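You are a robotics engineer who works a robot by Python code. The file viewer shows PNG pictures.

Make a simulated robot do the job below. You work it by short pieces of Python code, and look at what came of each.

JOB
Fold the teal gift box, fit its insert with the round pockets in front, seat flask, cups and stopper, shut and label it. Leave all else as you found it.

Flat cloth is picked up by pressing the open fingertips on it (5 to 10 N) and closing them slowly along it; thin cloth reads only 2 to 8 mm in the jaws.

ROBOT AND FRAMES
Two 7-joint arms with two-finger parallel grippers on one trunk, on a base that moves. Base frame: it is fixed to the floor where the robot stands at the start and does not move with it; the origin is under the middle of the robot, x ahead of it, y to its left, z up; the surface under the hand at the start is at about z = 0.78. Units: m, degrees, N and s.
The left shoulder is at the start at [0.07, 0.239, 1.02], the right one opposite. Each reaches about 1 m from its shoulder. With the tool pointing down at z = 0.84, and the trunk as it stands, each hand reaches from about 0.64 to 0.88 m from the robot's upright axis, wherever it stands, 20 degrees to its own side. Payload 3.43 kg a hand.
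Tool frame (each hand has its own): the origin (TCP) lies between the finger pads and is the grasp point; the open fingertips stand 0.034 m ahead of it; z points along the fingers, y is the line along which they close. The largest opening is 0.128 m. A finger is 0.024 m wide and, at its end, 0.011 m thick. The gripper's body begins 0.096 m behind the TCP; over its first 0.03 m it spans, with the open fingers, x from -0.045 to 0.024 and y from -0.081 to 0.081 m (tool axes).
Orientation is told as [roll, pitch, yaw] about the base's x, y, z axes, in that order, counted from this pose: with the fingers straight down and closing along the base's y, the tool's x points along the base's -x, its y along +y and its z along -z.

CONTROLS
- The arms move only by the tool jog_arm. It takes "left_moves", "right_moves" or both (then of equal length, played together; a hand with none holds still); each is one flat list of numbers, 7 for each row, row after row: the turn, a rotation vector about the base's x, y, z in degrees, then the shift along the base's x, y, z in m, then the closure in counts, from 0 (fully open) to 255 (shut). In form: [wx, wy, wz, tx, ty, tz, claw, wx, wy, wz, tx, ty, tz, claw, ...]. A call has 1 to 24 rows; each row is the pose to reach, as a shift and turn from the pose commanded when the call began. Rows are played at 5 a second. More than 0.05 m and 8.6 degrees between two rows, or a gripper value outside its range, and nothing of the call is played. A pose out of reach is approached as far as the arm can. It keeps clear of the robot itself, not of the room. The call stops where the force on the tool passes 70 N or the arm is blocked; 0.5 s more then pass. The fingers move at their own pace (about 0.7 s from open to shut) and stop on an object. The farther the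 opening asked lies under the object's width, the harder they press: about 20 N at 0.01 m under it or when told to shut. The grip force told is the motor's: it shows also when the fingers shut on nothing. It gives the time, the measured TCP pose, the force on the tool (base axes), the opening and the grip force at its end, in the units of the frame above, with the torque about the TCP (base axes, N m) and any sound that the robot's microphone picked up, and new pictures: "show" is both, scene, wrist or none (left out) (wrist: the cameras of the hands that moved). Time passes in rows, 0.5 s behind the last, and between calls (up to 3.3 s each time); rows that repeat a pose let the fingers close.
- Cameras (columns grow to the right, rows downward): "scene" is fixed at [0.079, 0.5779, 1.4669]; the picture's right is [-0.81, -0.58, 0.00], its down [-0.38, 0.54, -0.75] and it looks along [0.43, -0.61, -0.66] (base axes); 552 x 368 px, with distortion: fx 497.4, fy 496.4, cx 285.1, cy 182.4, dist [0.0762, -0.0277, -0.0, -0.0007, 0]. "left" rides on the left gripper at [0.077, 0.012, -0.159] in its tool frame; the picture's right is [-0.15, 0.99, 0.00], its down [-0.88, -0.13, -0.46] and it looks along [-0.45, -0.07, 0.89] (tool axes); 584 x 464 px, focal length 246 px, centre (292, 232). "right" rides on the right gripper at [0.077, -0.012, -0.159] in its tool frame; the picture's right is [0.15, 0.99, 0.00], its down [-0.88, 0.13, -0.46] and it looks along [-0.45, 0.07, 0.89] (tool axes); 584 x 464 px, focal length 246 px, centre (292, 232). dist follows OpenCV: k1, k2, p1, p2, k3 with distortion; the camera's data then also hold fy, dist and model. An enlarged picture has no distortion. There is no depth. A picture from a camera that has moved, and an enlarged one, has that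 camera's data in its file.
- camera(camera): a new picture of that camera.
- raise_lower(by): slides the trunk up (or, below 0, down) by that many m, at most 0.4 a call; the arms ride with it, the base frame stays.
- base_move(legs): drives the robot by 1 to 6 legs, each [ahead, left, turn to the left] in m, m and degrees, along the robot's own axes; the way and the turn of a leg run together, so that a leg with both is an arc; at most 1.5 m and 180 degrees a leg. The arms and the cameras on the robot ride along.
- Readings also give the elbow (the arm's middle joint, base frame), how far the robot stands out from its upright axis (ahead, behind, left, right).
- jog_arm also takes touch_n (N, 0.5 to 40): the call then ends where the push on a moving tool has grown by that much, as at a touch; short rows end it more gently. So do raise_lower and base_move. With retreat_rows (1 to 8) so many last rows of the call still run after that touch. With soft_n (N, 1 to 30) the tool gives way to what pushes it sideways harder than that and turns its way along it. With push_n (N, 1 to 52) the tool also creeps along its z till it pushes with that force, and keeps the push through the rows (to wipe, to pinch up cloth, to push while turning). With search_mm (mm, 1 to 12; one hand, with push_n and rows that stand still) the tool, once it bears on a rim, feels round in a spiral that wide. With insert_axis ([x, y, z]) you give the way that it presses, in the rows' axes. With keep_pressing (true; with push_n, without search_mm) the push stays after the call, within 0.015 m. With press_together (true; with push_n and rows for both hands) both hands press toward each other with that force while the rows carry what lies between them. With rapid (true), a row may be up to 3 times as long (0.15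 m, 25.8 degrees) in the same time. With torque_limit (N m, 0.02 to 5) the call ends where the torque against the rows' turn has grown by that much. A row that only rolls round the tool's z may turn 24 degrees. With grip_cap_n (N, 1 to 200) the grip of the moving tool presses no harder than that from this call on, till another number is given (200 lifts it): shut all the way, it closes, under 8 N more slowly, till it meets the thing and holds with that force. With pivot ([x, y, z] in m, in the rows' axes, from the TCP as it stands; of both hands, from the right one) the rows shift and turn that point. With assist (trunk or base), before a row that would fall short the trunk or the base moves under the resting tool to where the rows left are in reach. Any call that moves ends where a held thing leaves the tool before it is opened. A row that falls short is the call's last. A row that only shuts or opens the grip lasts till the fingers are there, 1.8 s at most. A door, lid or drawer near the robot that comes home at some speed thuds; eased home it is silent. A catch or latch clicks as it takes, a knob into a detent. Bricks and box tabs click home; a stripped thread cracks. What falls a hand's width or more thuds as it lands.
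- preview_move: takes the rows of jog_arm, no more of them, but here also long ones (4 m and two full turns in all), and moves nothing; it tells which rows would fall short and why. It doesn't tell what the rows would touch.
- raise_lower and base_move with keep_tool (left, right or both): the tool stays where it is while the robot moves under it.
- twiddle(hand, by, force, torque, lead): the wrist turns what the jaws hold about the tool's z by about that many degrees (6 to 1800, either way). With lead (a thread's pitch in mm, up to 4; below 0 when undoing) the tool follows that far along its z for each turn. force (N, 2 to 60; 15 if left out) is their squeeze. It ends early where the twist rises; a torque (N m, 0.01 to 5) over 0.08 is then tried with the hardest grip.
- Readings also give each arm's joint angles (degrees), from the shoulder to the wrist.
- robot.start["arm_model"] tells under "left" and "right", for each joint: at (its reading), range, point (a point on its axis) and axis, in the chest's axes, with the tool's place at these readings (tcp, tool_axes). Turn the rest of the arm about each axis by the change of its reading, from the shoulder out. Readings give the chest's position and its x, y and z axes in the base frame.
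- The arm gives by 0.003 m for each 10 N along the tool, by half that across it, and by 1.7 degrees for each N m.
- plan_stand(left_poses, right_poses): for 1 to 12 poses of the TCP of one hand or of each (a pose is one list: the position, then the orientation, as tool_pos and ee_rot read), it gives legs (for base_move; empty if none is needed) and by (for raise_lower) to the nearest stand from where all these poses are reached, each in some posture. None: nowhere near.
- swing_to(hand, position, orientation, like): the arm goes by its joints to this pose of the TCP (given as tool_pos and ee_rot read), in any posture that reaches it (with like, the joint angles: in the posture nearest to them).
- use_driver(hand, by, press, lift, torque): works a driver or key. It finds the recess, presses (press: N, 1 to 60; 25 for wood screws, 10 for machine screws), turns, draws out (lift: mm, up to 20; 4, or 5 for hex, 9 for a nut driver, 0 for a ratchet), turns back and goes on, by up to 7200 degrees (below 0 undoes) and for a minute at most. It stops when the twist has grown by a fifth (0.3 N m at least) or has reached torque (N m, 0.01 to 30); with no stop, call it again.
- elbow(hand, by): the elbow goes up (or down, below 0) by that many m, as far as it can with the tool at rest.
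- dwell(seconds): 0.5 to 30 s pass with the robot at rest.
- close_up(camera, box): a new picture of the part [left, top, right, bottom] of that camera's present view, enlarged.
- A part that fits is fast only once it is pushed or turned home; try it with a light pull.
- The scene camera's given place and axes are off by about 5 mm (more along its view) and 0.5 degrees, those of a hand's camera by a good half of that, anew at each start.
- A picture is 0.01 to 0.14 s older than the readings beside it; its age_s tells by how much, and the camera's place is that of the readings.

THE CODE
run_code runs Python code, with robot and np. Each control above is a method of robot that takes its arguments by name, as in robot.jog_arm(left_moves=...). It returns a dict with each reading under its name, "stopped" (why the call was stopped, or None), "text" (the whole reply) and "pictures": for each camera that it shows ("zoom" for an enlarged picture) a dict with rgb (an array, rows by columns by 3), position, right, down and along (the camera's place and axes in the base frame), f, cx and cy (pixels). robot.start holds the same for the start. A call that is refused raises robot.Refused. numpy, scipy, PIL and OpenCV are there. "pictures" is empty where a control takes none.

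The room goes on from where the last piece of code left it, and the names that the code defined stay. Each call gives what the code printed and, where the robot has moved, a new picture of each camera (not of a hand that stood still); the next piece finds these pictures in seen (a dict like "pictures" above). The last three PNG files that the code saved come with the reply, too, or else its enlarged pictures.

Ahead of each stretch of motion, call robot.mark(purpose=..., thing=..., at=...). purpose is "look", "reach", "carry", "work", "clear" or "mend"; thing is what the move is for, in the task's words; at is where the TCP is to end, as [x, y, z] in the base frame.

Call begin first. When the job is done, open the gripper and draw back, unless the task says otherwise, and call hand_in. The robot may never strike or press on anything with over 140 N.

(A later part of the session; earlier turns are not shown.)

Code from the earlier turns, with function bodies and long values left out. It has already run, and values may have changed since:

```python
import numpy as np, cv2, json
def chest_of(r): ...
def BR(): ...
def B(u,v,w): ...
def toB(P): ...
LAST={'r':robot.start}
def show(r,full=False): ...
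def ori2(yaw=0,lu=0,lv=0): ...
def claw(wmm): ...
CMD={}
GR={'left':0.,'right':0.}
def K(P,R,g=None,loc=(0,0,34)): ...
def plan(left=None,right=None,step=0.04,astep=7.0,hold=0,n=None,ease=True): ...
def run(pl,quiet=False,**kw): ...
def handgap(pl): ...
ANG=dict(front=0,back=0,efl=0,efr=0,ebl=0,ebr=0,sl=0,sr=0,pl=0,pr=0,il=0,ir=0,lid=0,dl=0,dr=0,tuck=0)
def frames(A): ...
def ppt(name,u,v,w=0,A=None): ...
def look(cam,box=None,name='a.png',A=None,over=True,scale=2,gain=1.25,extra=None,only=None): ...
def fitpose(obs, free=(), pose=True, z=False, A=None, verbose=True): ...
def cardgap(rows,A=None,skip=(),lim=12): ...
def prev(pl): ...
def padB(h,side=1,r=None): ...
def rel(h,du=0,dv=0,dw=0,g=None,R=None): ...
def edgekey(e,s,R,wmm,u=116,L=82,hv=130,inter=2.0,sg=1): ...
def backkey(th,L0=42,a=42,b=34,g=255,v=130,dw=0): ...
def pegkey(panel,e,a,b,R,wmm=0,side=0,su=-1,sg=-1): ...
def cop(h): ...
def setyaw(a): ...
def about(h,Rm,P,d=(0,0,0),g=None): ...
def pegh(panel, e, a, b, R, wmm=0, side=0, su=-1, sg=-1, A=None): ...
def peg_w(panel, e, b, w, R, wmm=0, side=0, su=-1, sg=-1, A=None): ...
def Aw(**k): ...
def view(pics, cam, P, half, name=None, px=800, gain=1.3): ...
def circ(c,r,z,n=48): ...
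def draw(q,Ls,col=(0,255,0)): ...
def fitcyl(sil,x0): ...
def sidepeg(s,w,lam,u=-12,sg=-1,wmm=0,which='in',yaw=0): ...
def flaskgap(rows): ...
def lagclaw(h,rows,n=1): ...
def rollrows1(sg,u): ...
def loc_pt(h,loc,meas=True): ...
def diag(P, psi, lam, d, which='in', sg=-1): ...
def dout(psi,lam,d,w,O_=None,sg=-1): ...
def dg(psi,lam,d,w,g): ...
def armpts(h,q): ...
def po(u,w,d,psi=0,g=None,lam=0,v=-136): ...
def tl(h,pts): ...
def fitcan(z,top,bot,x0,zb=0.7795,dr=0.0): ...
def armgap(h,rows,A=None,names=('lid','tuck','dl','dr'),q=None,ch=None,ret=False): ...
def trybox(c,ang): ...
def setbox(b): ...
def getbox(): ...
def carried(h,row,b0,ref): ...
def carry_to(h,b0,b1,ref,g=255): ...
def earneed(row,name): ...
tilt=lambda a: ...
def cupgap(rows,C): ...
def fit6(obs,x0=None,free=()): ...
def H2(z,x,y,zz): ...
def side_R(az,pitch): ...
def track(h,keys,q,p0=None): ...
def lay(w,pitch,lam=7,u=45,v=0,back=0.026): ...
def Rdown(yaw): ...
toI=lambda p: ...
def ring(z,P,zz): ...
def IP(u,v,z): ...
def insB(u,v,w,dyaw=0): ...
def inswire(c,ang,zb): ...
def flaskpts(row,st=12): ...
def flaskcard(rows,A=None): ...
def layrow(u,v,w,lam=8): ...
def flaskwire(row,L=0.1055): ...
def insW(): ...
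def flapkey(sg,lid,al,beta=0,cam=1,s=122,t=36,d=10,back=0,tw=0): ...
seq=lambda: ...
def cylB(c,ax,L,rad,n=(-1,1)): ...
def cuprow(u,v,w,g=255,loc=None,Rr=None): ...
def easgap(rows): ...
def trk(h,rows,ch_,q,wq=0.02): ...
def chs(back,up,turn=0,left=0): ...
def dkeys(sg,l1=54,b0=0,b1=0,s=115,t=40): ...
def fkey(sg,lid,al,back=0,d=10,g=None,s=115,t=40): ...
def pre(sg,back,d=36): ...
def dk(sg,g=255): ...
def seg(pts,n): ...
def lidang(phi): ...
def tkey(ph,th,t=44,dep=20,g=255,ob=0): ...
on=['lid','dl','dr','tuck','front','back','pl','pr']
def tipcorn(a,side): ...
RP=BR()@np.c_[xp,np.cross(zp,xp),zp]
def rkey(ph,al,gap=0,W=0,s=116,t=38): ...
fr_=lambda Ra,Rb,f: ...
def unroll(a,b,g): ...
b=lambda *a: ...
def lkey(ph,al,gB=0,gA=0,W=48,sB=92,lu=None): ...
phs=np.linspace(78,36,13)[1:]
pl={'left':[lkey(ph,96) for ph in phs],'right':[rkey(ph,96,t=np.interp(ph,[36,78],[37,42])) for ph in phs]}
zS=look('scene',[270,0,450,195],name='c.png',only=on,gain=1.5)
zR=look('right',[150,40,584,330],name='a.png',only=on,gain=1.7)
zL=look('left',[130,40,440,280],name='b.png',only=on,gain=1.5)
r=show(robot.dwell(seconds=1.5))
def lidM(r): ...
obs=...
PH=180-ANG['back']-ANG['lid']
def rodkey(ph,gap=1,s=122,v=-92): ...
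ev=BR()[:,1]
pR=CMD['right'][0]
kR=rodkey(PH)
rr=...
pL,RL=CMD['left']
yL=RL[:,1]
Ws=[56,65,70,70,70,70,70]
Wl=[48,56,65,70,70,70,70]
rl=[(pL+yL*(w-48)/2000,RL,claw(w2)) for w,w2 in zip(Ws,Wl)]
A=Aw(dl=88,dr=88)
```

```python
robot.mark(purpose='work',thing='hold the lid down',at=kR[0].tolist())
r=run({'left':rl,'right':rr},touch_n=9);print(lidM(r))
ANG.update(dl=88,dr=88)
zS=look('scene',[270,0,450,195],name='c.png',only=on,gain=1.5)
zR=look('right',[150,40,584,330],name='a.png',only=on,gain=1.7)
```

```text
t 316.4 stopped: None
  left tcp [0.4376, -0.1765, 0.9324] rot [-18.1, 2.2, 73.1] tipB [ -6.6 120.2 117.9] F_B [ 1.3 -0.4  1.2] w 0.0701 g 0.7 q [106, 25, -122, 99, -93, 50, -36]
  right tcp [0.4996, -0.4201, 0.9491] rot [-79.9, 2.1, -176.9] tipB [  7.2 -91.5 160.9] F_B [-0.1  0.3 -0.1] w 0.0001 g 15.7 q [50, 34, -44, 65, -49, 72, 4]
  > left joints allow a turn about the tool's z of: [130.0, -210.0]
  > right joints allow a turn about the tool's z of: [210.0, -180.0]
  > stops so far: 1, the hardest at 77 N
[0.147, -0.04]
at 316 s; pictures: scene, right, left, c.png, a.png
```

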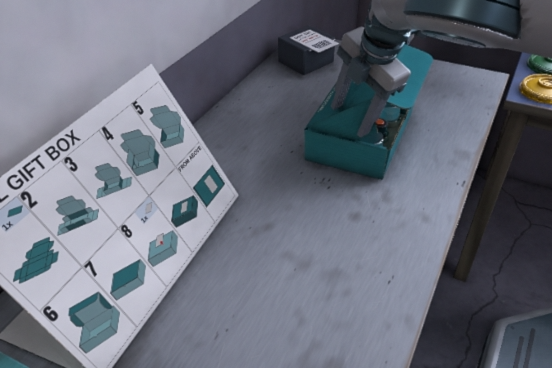

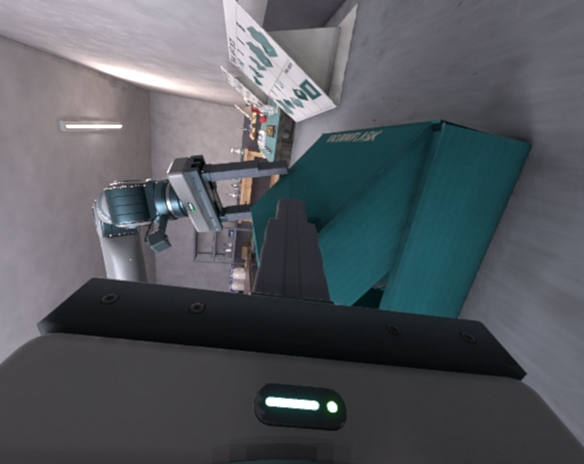

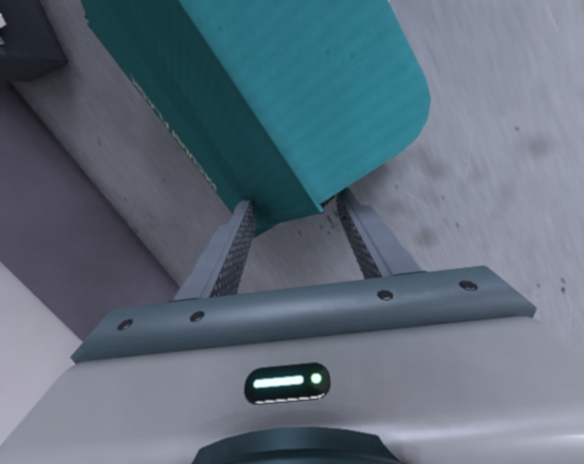

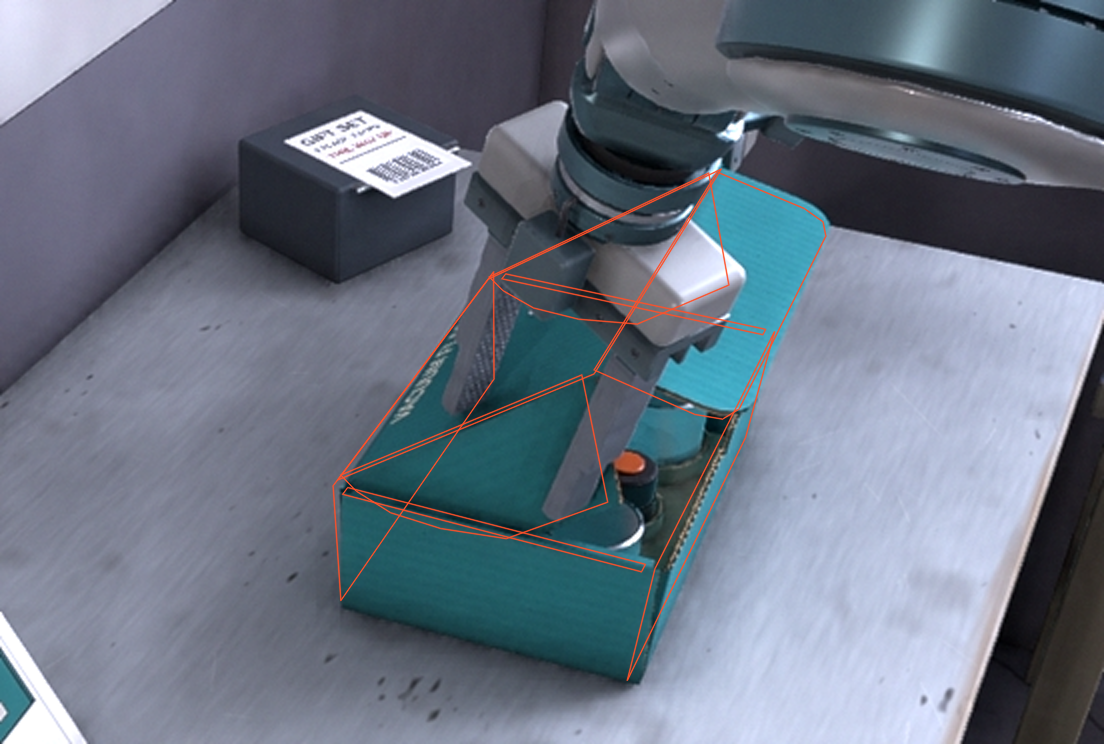

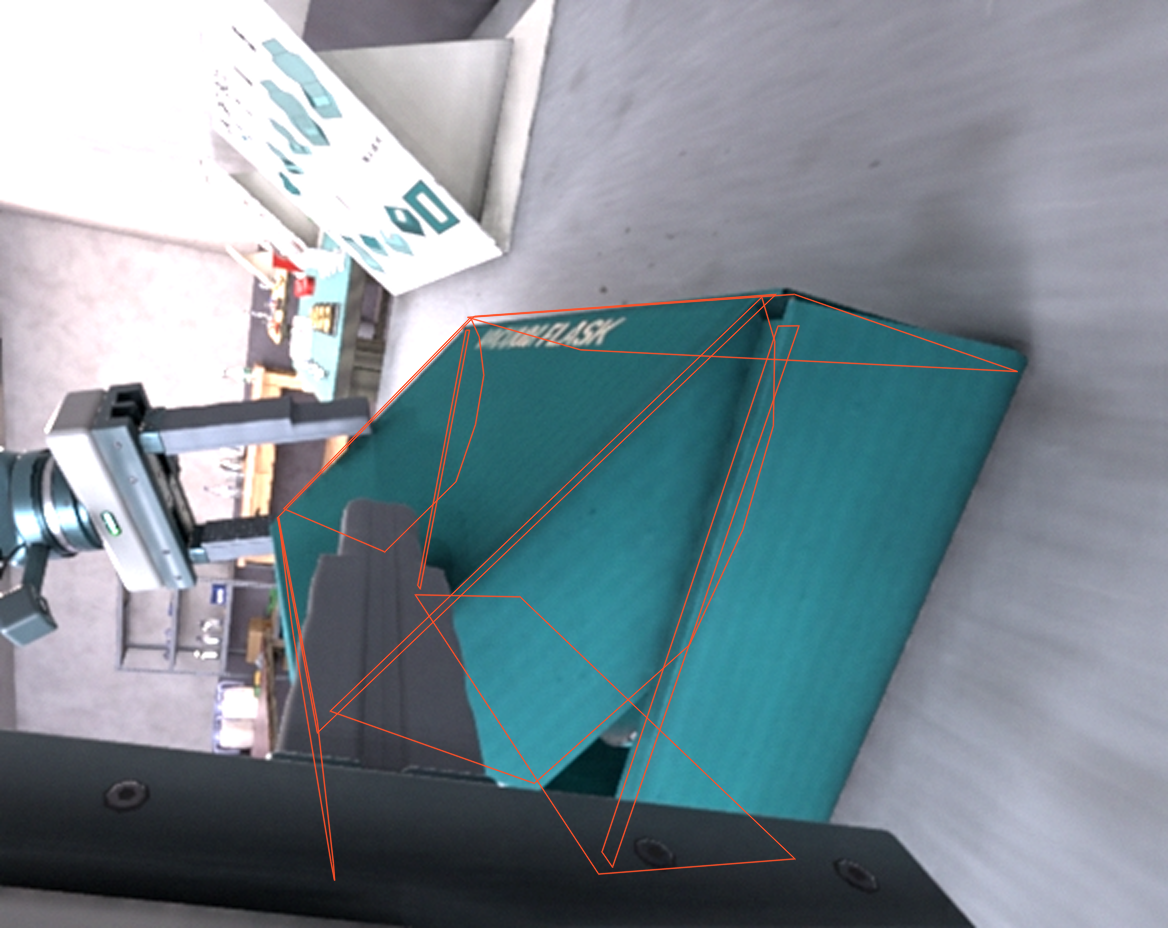

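```python
zL=look('left',[60,0,460,280],name=None,over=False)
obs=[(zS,341,607,'sl',88,133.3,-2.6),(zS,639,684,'sl',-88,133.3,-2.6),(zS,668,568,'front',-164.6,130,-1.3),(zS,722,171,'lid',334,-122,-2.6),(zS,340,484,'back',164.6,130,-1.5),
(zR,787,291,'back',164.6,-130,-1.5),(zR,1027,360,'sr',88,-133.3,-2.6),(zR,543,787,'dr',303,-190.5,-1.3),(zR,274,522,'lid',334,122,-2.6)]
fitpose(obs,free=('lid','back'));PH=180-ANG['back']-ANG['lid'];print(PH,ppt('lid',164.6,0,-1.5),ppt('front',-164.6,0,0))
def skey(ph,th,t=52,lam=16,W=66,gap=0,v=0):
    T=frames(Aw(lid=lidang(ph),tuck=th));R=ori2(90,-lam,0);Rb=BR().T@R
    Ap=tipcorn(W/2,1)[::2]@Rb.T;Bp=tipcorn(W/2,-1)[::2]@Rb.T
    m=-T['tuck'][:3,2];a=Rb@np.array([0,W/2,34.]);ex=(Ap@m).min()-a@m
    P=(T['tuck']@np.array([334+t,v,-2.6-gap+ex,1]))[:3];p=P-a
    Li=np.linalg.inv(T['lid']);Q=(Li@np.c_[p+Bp,np.ones(len(Bp))].T).T;i=np.argmax(Q[:,2])
    skey.info=('B: s %.0f gap %.1f'%(Q[i,0]-164.6,-Q[i,2]-2.6),'A low w %.0f u %.0f'%((p+Ap)[:,2].min(),(p+Ap)[:,0].min()))
    return (B(*p),R,claw(W))
SK=[(37,50,54,13),(37,65,54,13),(36,80,53,13),(34,92,52,14),(32,102,52,15),(28,102,52,19),(24,102,52,23),(20,102,52,27)]
for a in SK: k=skey(*a,W=70);print(a,skey.info,toB(k[0]).round())
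S0=skey(38,48,54,13,W=70,gap=8)
pL,RL=CMD['left']
kl=[(pL+b(6,6,25),RL,claw(70)),(B(-40,115,235),fr_(RL,S0[1],0.5),claw(70)),(S0[0]+b(0,40,22),S0[1],claw(70)),S0]
rl=plan(left=kl,step=0.035)['left'];cardgap(rl,A=Aw(lid=lidang(39)),lim=12)
kR=rodkey(PH-1,gap=0);rr=[kR]*len(rl);print(np.linalg.norm(kR[0]-CMD['right'][0]),handgap({'left':rl,'right':rr}))
print([(x[0].round().astype(int).tolist(),round(x[1])) for x in trk('left',rl[::3]+[skey(*a,W=70) for a in SK[::2]+SK[-1:]],chest_of(LAST['r']),LAST['r']['left_joint angles'])])
```

```text
box [ 0.4723 -0.2983  0.7822] 11.05 {'lid': np.float64(58.3), 'back': np.float64(85.3)} res mm [-0.8  0.2  0.5  2.1 -0.5  1.2 -0.1 -1.8 -1.4  2.7  1.1 -0.2  1.8  0.5
 -0.5  0.9  1.3  1.3]
36.368391825718916 [92.71667536  0.         76.5366342 ] [-89.95998199   0.          76.72879605]
(37, 50, 54, 13) ('B: s 160 gap 11.9', 'A low w 165 u -106') [-69.  -0. 208.]
(37, 65, 54, 13) ('B: s 148 gap 4.0', 'A low w 152 u -101') [-64.   0. 195.]
(36, 80, 53, 13) ('B: s 134 gap -0.3', 'A low w 138 u -94') [-57.  -0. 181.]
(34, 92, 52, 14) ('B: s 122 gap -1.1', 'A low w 125 u -87') [-50.   0. 169.]
(32, 102, 52, 15) ('B: s 112 gap -1.0', 'A low w 115 u -80') [-45.  -0. 160.]
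(28, 102, 52, 19) ('B: s 112 gap -1.0', 'A low w 103 u -83') [-50.   0. 150.]
(24, 102, 52, 23) ('B: s 112 gap -1.0', 'A low w 91 u -84') [-55.   0. 140.]
(20, 102, 52, 27) ('B: s 112 gap -1.0', 'A low w 78 u -85') [-59.   0. 129.]
  row 0 {'dl': 8}
  row 1 {'lid': 11, 'tuck': 9, 'dl': 1}
  row 2 {'tuck': 1}
  row 7 {'tuck': 7}
0.005204049469548882 [190, 186, 184, 170, 146, 124, 96, 82]
[([106, 26, -119, 97, -91, 52, -41], 0), ([113, 20, -117, 101, -86, 62, -17], 0), ([112, 7, -115, 94, -82, 67, -2], 0), ([109, 6, -115, 92, -84, 67, -1], 0), ([106, 5, -116, 90, -87, 66, -2], 0), ([104, 5, -116, 89, -91, 65, -1], 0), ([103, 5, -118, 96, -104, 65, 12], 0), ([101, 4, -119, 98, -111, 67, 18], 0)]
at 316 s; pictures: 779_zoom.png
```

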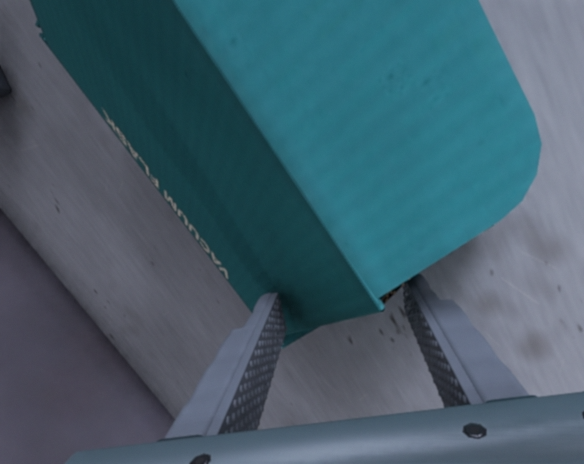

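```python
def skey(ph,th,t=52,sB=112,gB=0,gA=0,v=0):
    T=frames(Aw(lid=lidang(ph),tuck=th))
    a=(T['tuck']@np.array([334+t,v,-2.6-gA,1]))[:3];b_=(T['lid']@np.array([164.6+sB,v,-2.6-gB,1]))[:3]
    d=a-b_;W=np.linalg.norm(d);lam=np.degrees(np.arctan2(-d[2],-d[0]));R=ori2(90,-lam,0)
    skey.info=(round(W,1),round(lam,1),a.round());return K(B(*((a+b_)/2)),R,claw(W))
SK=[(37,50,54,124,12,0),(37,61,54,118,6,0),(37,72,54,112,0,0),(36,78,53.5,112,0,0),(35,84,53,112,0,0),(34,90,52.5,112,0,0),(33,96,52,112,0,0),(32,102,52,112,0,0),(28,102,52,112,0,0),(24,102,52,112,0,0),(21,102,52,112,0,0)]
for a in SK: k=skey(*a);print(a,skey.info)
S0=skey(38,48,54,127,18,8);print(skey.info);S0=(S0[0],S0[1],claw(91))
kl=[(pL+b(5,10,22),RL,claw(70)),(B(-22,143,228),fr_(RL,S0[1],0.4),claw(80)),(B(-55,85,240),fr_(RL,S0[1],0.8),claw(91)),(S0[0]+b(0,22,12),S0[1],claw(91)),S0]
rl=plan(left=kl,step=0.035)['left'];cardgap(rl,A=Aw(lid=lidang(38)),lim=12);print(len(rl))
rr=[kR]*len(rl);print(handgap({'left':rl,'right':rr}))
```

```text
(37, 50, 54, 124, 12, 0) (np.float64(97.2), np.float64(-3.4), array([-95.,   0., 167.]))
(37, 61, 54, 118, 6, 0) (np.float64(95.2), np.float64(-2.6), array([-92.,   0., 158.]))
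(37, 72, 54, 112, 0, 0) (np.float64(91.4), np.float64(-2.3), array([-87.,   0., 148.]))
(36, 78, 53.5, 112, 0, 0) (np.float64(87.6), np.float64(1.4), array([-85.,   0., 141.]))
(35, 84, 53, 112, 0, 0) (np.float64(83.6), np.float64(5.0), array([-82.,   0., 134.]))
(34, 90, 52.5, 112, 0, 0) (np.float64(79.3), np.float64(8.5), array([-78.,   0., 128.]))
(33, 96, 52, 112, 0, 0) (np.float64(74.9), np.float64(11.9), array([-74.,   0., 123.]))
(32, 102, 52, 112, 0, 0) (np.float64(70.7), np.float64(15.6), array([-70.,   0., 118.]))
(28, 102, 52, 112, 0, 0) (np.float64(70.7), np.float64(19.6), array([-72.,   0., 106.]))
(24, 102, 52, 112, 0, 0) (np.float64(70.7), np.float64(23.6), array([-74.,   0.,  95.]))
(21, 102, 52, 112, 0, 0) (np.float64(70.7), np.float64(26.6), array([-75.,   0.,  86.]))
(np.float64(100.5), np.float64(-6.1), array([-96.,   0., 180.]))
  row 0 {'dl': 11}
  row 8 {'tuck': 8}
9
[194, 198, 205, 192, 170, 145, 115, 89, 76]
at 316 s; pictures: none, as the robot has not moved
```

```python
S0=skey(38,48,54,127,18,8)
kl=[(pL+b(5,10,22),RL,claw(70)),(B(-22,143,228),fr_(RL,S0[1],0.4),claw(82)),(B(-55,85,240),fr_(RL,S0[1],0.8),claw(96)),(S0[0]+b(0,22,12),S0[1],S0[2]),S0]
rl=plan(left=kl,step=0.035)['left'];rl=[(*CMD['left'],GR['left'])]+rl;rl[1]=(rl[1][0],rl[1][1],GR['left'])
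cardgap(rl[1:],A=Aw(lid=lidang(38)),lim=8)
robot.mark(purpose='reach',thing="the lid's tuck flap",at=S0[0].tolist())
r=run({'left':rl,'right':[kR]*len(rl)});print(lidM(r))
zS=look('scene',[270,0,450,195],name='c.png',only=on,gain=1.5)
zR=look('right',[150,40,584,330],name='a.png',only=on,gain=1.7)
zL=look('left',[60,0,520,300],name='b.png',only=on,gain=1.5)
```

```text
t 319.6 stopped: None
  left tcp [0.4304, -0.3101, 0.9904] rot [6.4, -0.2, 101.0] tipB [-47.2  -3.4 174.4] F_B [ 0.3 -0.6 -0.8] w 0.1003 g 0.2 q [106, 2, -116, 70, -60, 76, -26]
  right tcp [0.4967, -0.4203, 0.9466] rot [-80.0, 2.1, -177.0] tipB [  5.5 -91.3 158.5] F_B [1.7 1.  0.7] w 0.0001 g 15.7 q [50, 35, -44, 66, -49, 71, 4]
  > left joints allow a turn about the tool's z of: [150.0, -210.0]
  > right joints allow a turn about the tool's z of: [210.0, -180.0]
  > stops so far: 1, the hardest at 77 N
[-0.064, 0.214]
at 320 s; pictures: scene, right, left, c.png, a.png, b.png
```

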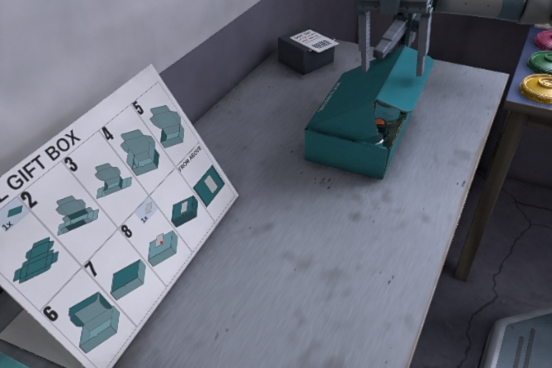

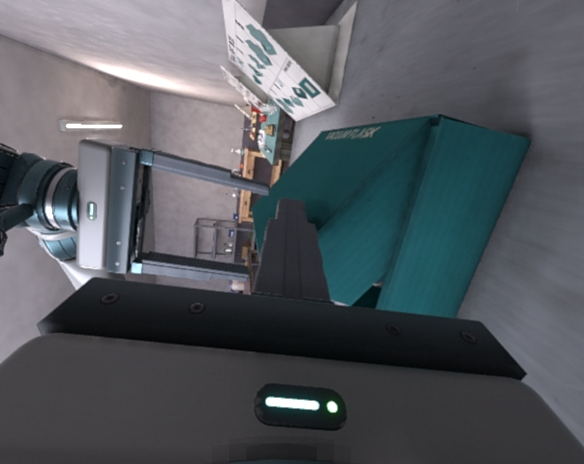

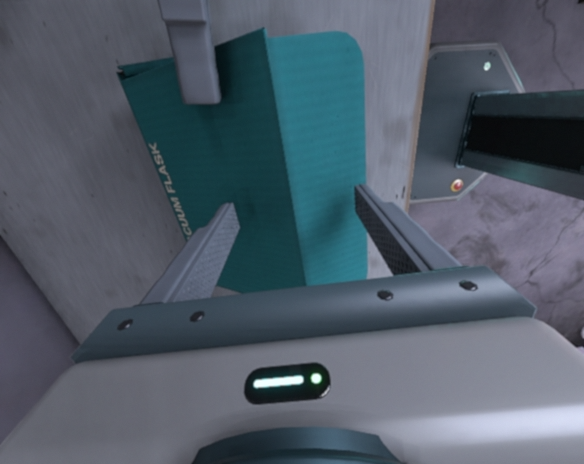

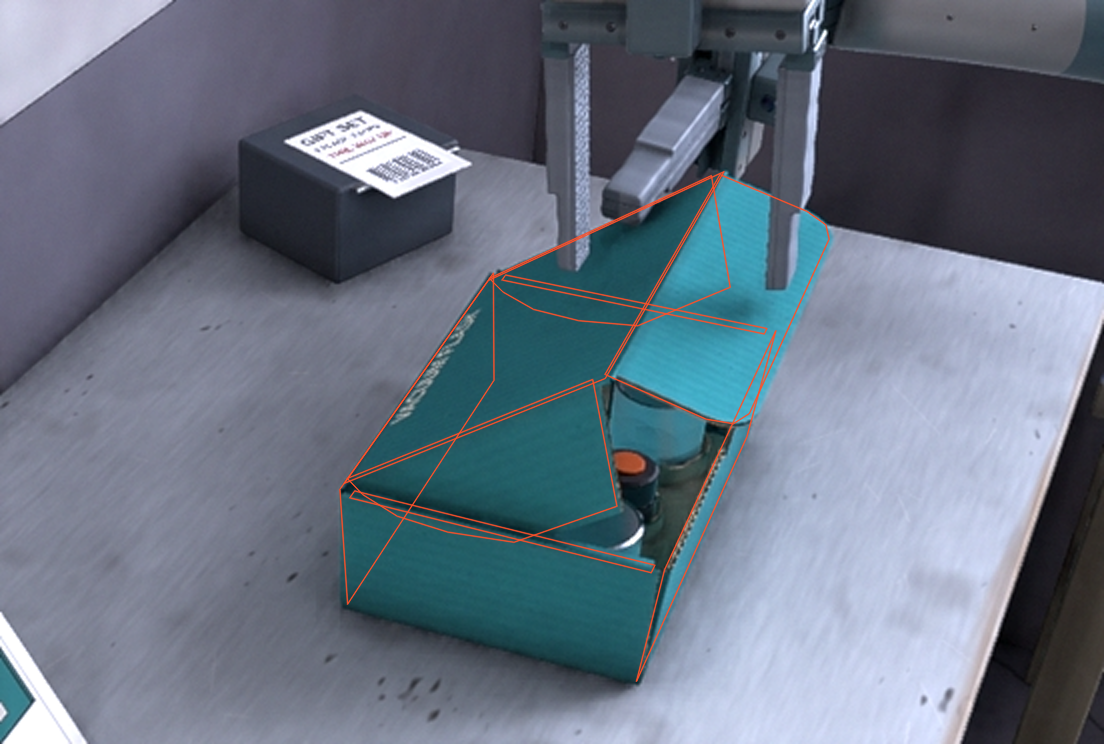

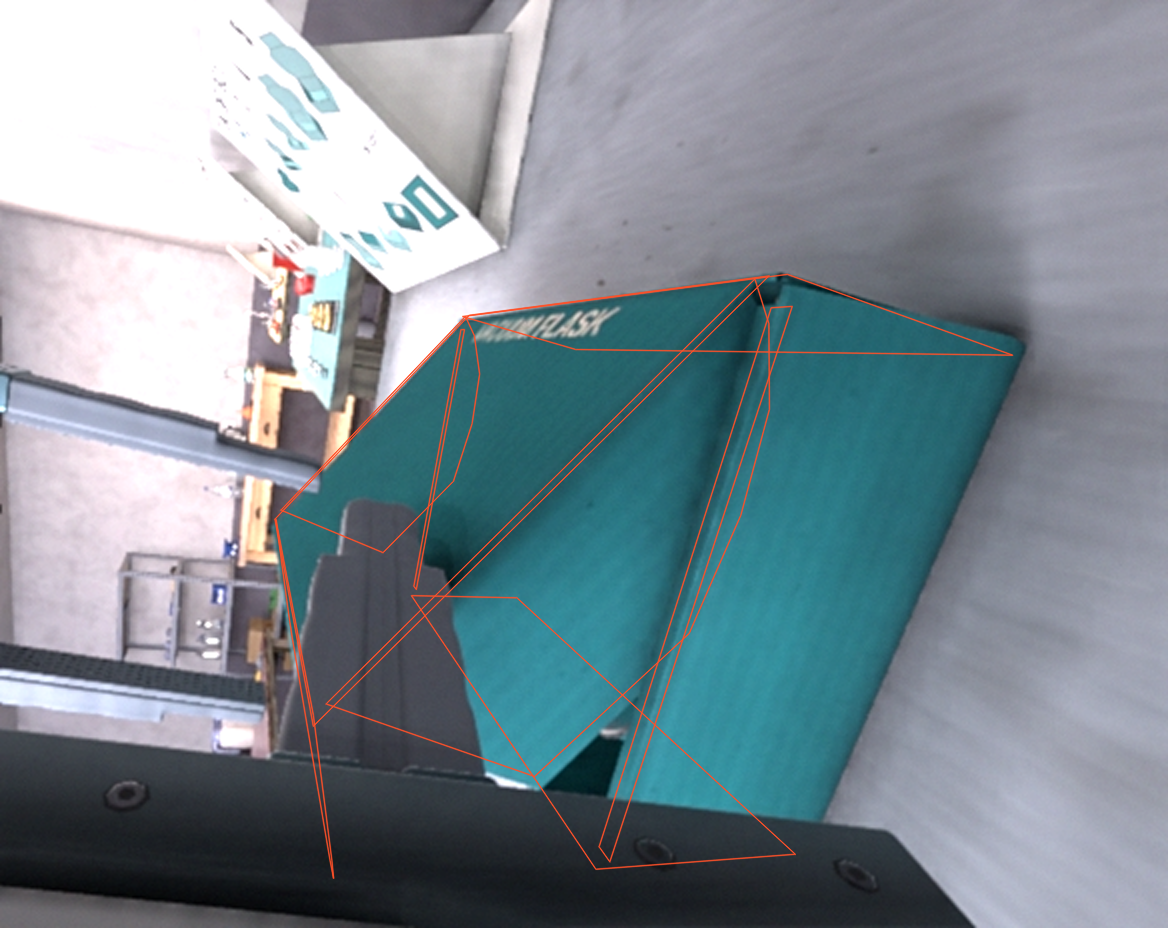

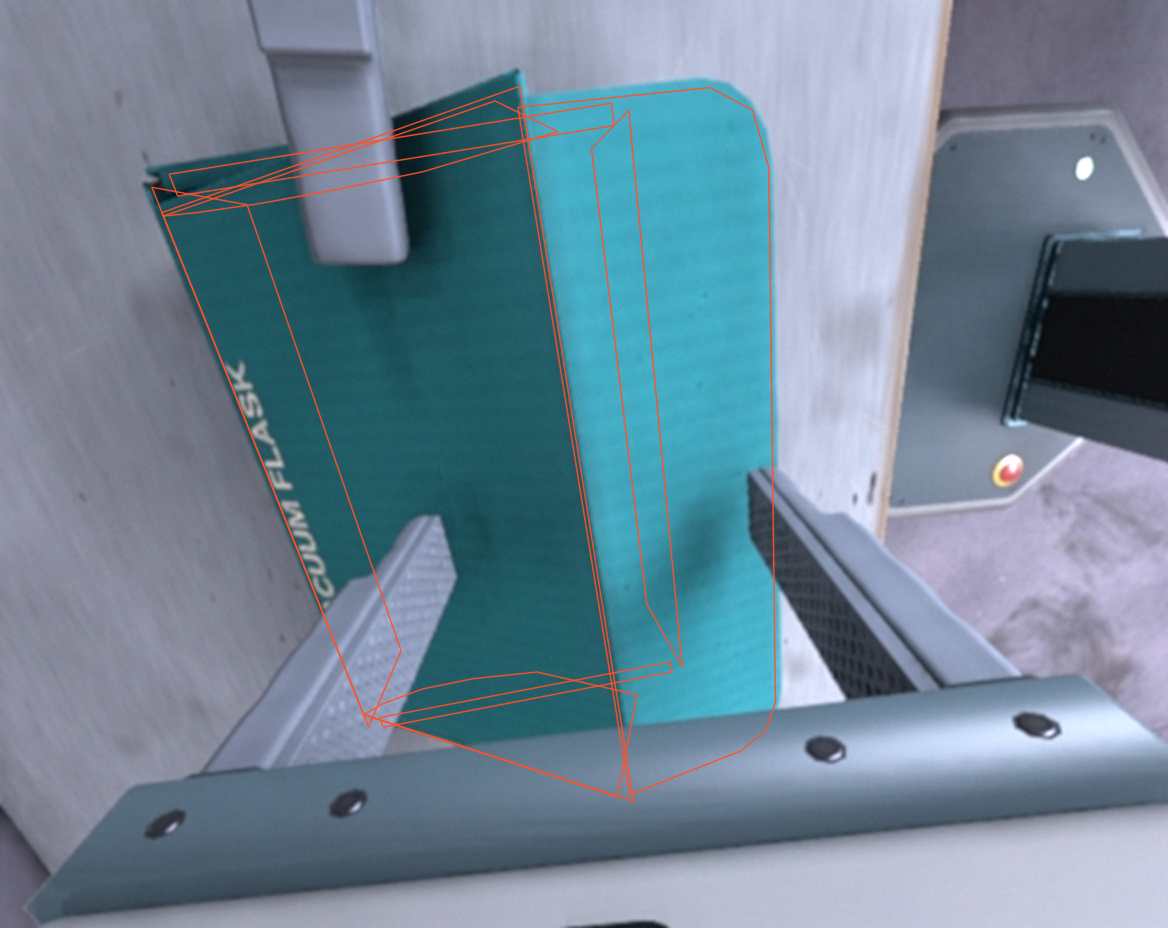

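```python
SK=[(36.4,50,54,124,12,0),(36.4,61,54,118,6,0),(36,72,54,112,0,0),(35.5,78,53.5,112,0,0),(35,84,53,112,0,0),(34,90,52.5,112,0,0),(33,96,52,112,0,0),(32,102,52,112,0,0),(30,102,52,112,0,0),(27.5,102,52,112,0,0)]
rows=[skey(*a) for a in SK];gs=[GR['left']]+[k[2] for k in rows]
rows=[(k[0],k[1],g) for k,g in zip(rows,gs)];print([round(128*(1-k[2]/255),1) for k in rows])
robot.mark(purpose='work',thing="fold the tuck flap in",at=rows[-1][0].tolist())
r=run({'left':rows},touch_n=14);print(lidM(r))
ANG.update(lid=lidang(27.5),tuck=102)
zS=look('scene',[290,40,450,195],name='c.png',only=on,gain=1.5)
zR=look('right',[150,40,584,330],name='a.png',only=on,gain=1.7)
zL=look('left',[100,0,460,300],name='b.png',only=on,gain=1.5)
```

```text
[100.5, 97.2, 95.2, 91.4, 87.6, 83.6, 79.3, 74.9, 70.7, 70.7]
t 323.0 stopped: None
  left tcp [0.4211, -0.3123, 0.9327] rot [-19.8, -0.4, 101.4] tipB [-41.4  -3.6 118.5] F_B [-2.7  0.   2.7] w 0.0715 g 1.8 q [111, 0, -128, 94, -92, 55, 9]
  right tcp [0.4963, -0.4206, 0.9467] rot [-79.9, 2.1, -176.9] tipB [  5.  -91.5 158.5] F_B [-0.1 -0.5 -0.7] w 0.0001 g 16.0 q [50, 35, -44, 66, -49, 71, 5]
  > left joints allow a turn about the tool's z of: [180.0, -160.0]
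  > stops so far: 1, the hardest at 77 N
[0.345, -0.067]
at 323 s; pictures: scene, left, c.png, a.png, b.png
```

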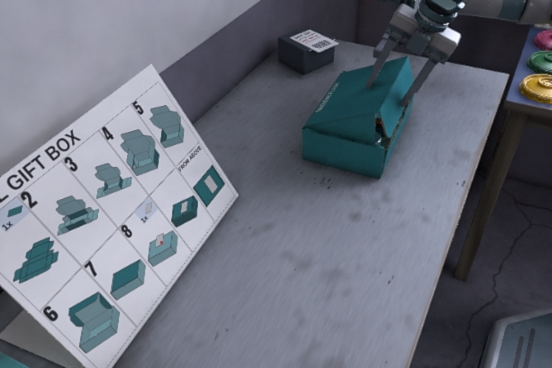

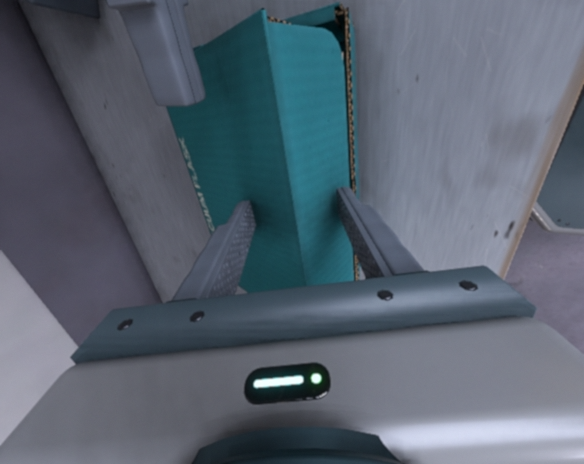

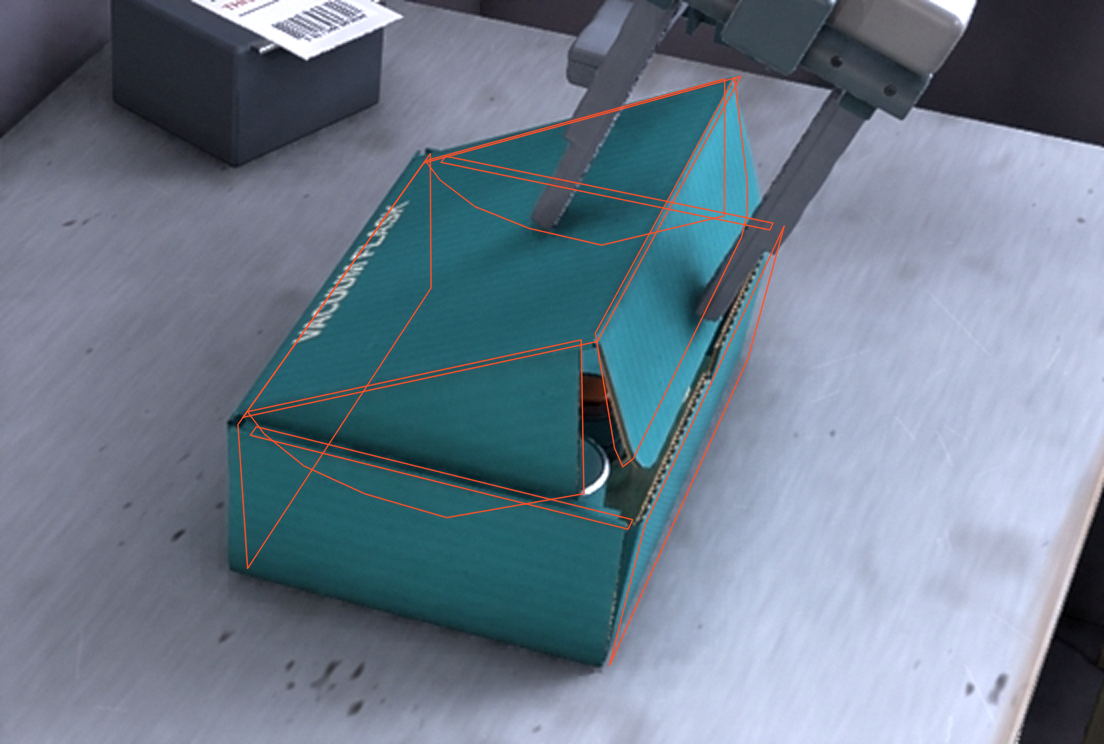

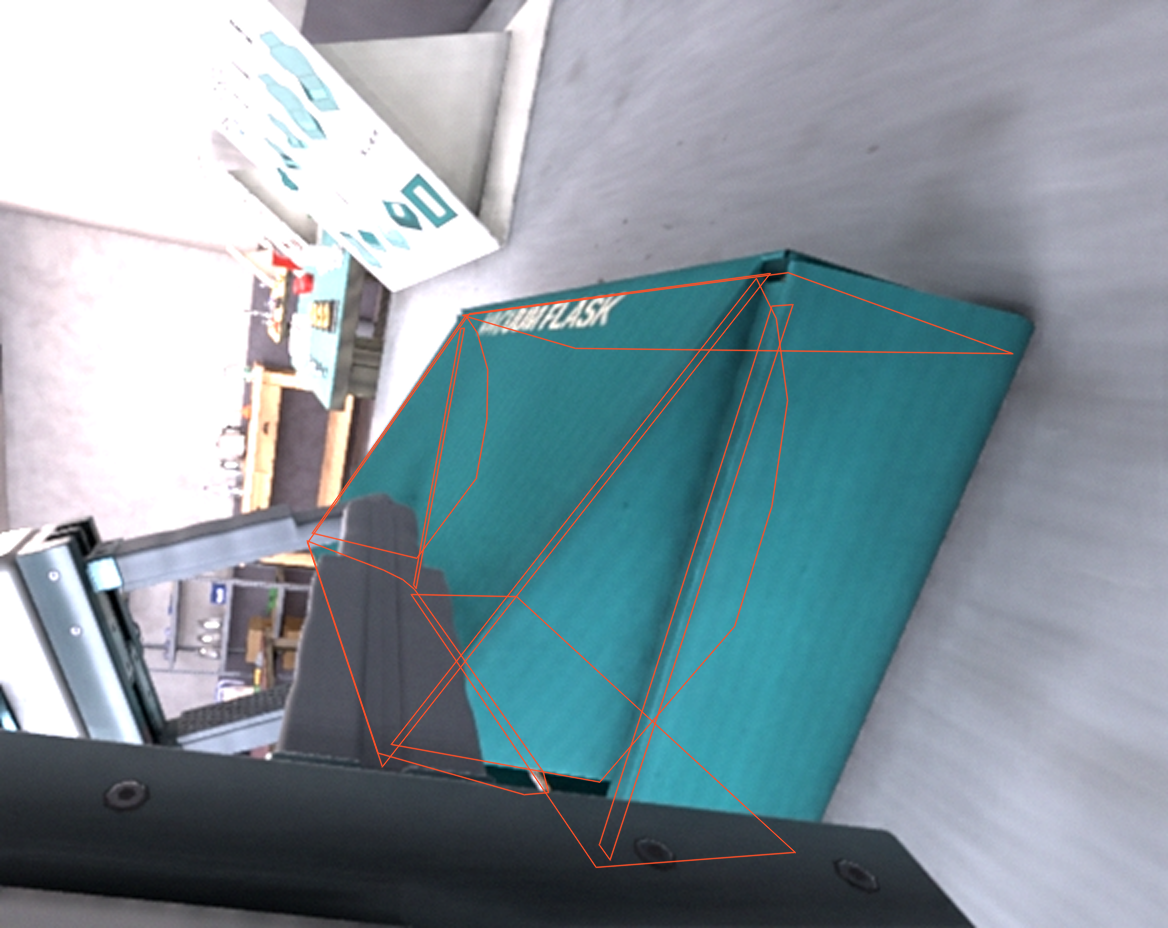

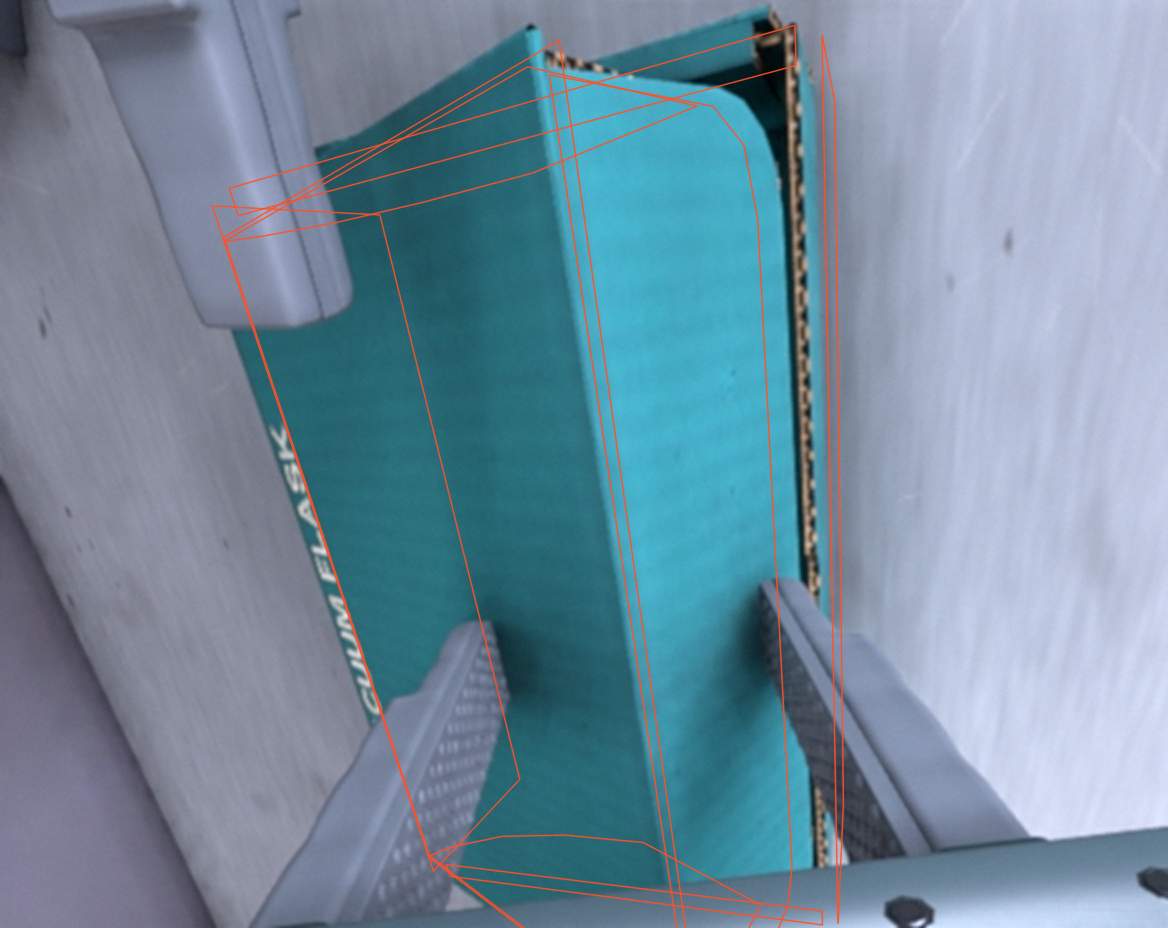

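```python
ANG.update(tuck=95)
obs=[(zS,229,424,'back',164.6,130,-1.5),(zS,230,569,'sl',88,133.3,-2.6),(zS,601,668,'sl',-88,133.3,-2.6),(zS,636,523,'front',-164.6,130,-1.3),(zS,596,344,'lid',334,122,-1.5),(zS,730,79,'lid',334,-122,-2.6),(zS,647,467,'tuck',404.6,106.9,-1.3),
(zR,789,251,'back',164.6,-130,-1.5),(zR,1034,323,'sr',88,-133.3,-2.6),(zR,462,312,'back',164.6,130,-1.5),
(zL,531,27,'lid',334,-122,-1.5),(zL,790,27,'front',-164.6,-130,-1.3),(zL,770,8,'sr',-88,-211.5,-1.3),(zL,781,205,'tuck',406,-98,-2.6),(zL,748,103,'tuck',399,-113,-2.6)]
fitpose(obs,free=('lid','back','front','tuck'));PH=180-ANG['back']-ANG['lid'];print(PH,ppt('lid',164.6,0,-1.5),'wall',ppt('front',-164.6,0,0),'tip',ppt('tuck',406,0,-2.6))
print(padB('left',1),padB('left',-1))
z1=look('left',[315,0,375,110],name='a.png',only=['front','tuck'],gain=1.6)
z3=look('scene',[365,90,415,160],name='c.png',only=['front','tuck'],gain=1.6)
```

```text
box [ 0.4777 -0.2983  0.7822] 11.88 {'lid': np.float64(66.5), 'back': np.float64(87.1), 'front': np.float64(87.1), 'tuck': np.float64(96.0)} res mm [ 1.4 -0.2  0.2  0.9  3.   0.   1.  -1.2  0.5 -1.1  0.9 -2.7 -0.8  0.8
  1.8 -1.6  3.7 -2.8  0.8 -0.7  1.   1.1 -0.3  0.9  1.8  1.7 -0.2 -0.6
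  2.5  4. ]
26.473039081611844 [90.31547458  0.         76.69696902] wall [-88.73228595   0.          76.77658644] tip [-87.56679283   0.          85.15619314]
[-80.43605192  -1.55869578 106.40124789] [-13.16685773  -2.29167977 130.62041897]
at 323 s; pictures: a.png, c.png
```

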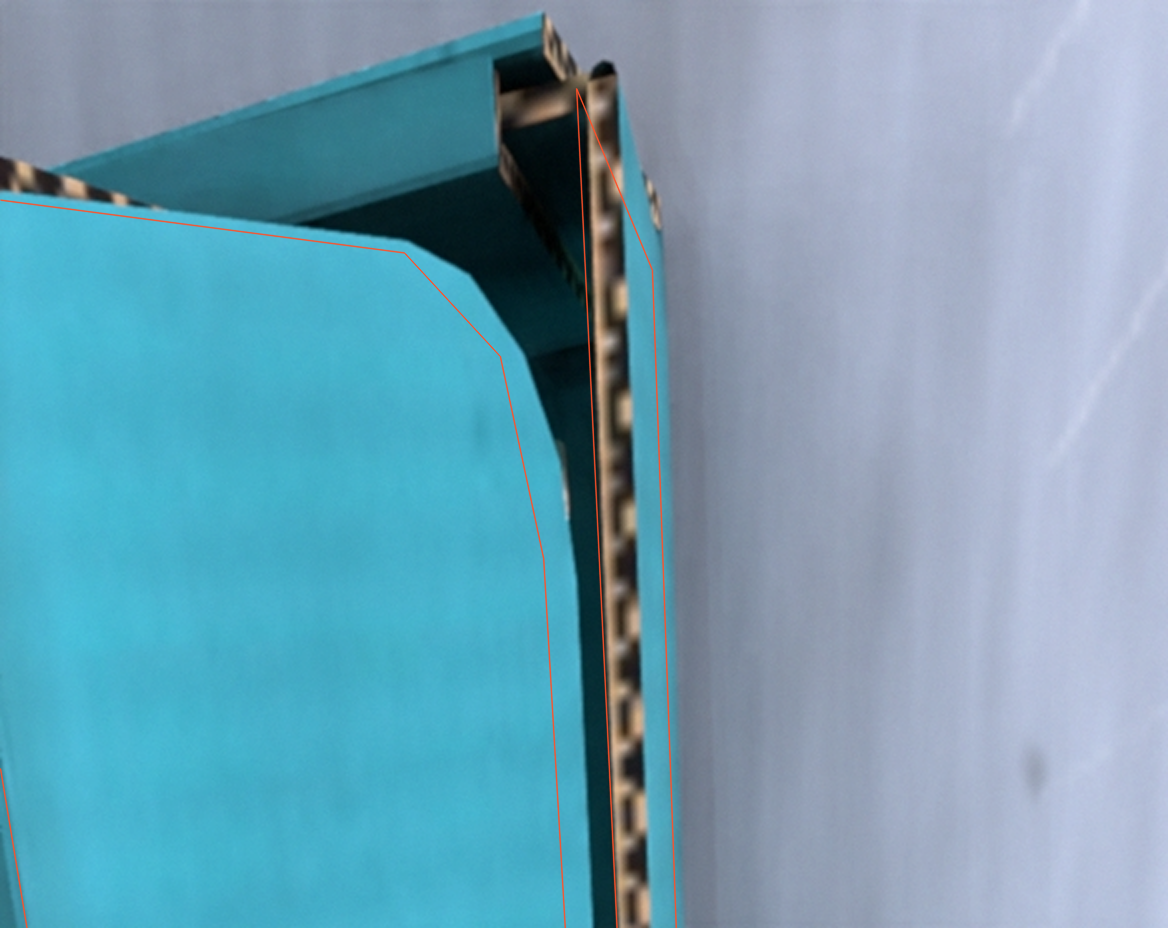

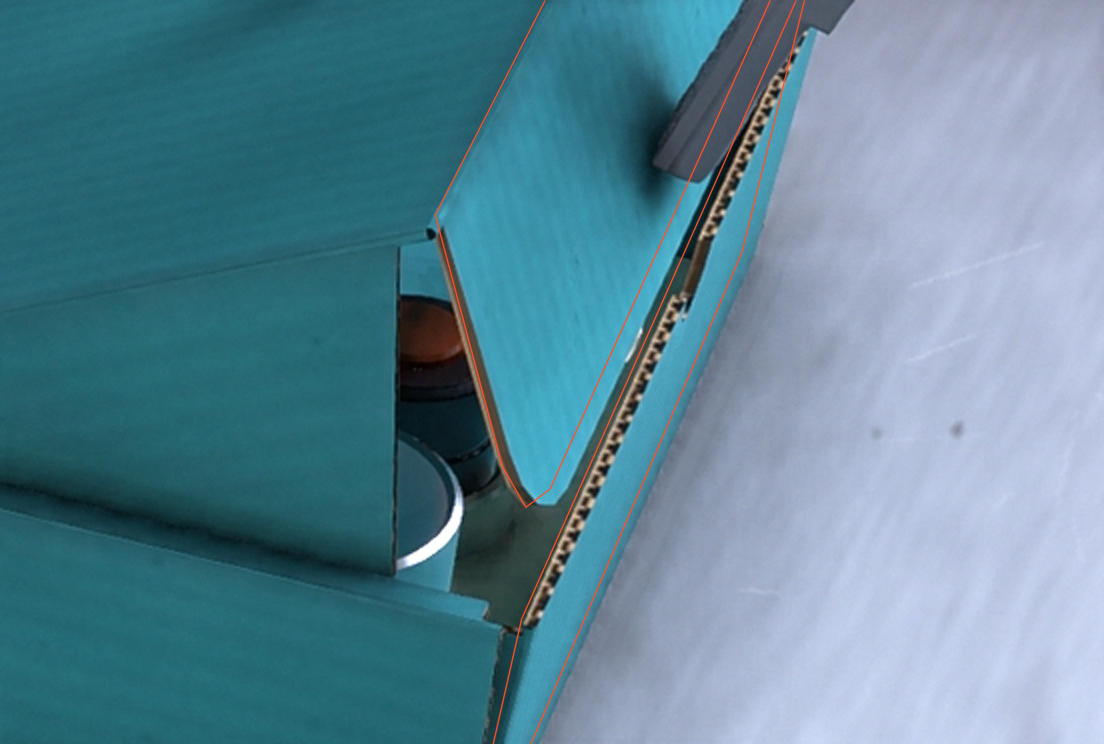

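```python
p,R=CMD['left'];y=R[:,1]
rows=[(p-y*0.0017,R,GR['left']),(p-y*0.0034,R,claw(67.2)),(p-y*0.0034,R,claw(63.6))]
robot.mark(purpose='work',thing="fold the tuck flap in",at=rows[-1][0].tolist())
r=run({'left':rows});print(lidM(r),padB('left',1),padB('left',-1))
z1=look('left',[315,0,375,110],name='a.png',only=['front','tuck'],gain=1.6)
z3=look('scene',[365,90,415,160],name='c.png',only=['front','tuck'],gain=1.6)
```

```text
t 324.4 stopped: None
  left tcp [0.4222, -0.3108, 0.933] rot [-19.8, -0.3, 101.3] tipB [-45.4  -0.8 118.8] F_B [-3.3 -0.5  1.7] w 0.0629 g 1.5 q [111, 0, -127, 93, -91, 55, 8]
  right tcp [0.497, -0.4205, 0.946] rot [-79.9, 2.1, -176.9] tipB [ -1.  -90.5 157.8] F_B [-0.3 -0.4  1.1] w 0.0001 g 15.8 q [50, 35, -44, 66, -49, 71, 5]
  > left joints allow a turn about the tool's z of: [180.0, -160.0]
  > stops so far: 1, the hardest at 77 N
[0.095, 0.055] [-75.00519528  -0.40424465 108.15733081] [-15.8279599   -1.11516527 129.46365392]
at 324 s; pictures: scene, left, a.png, c.png
```

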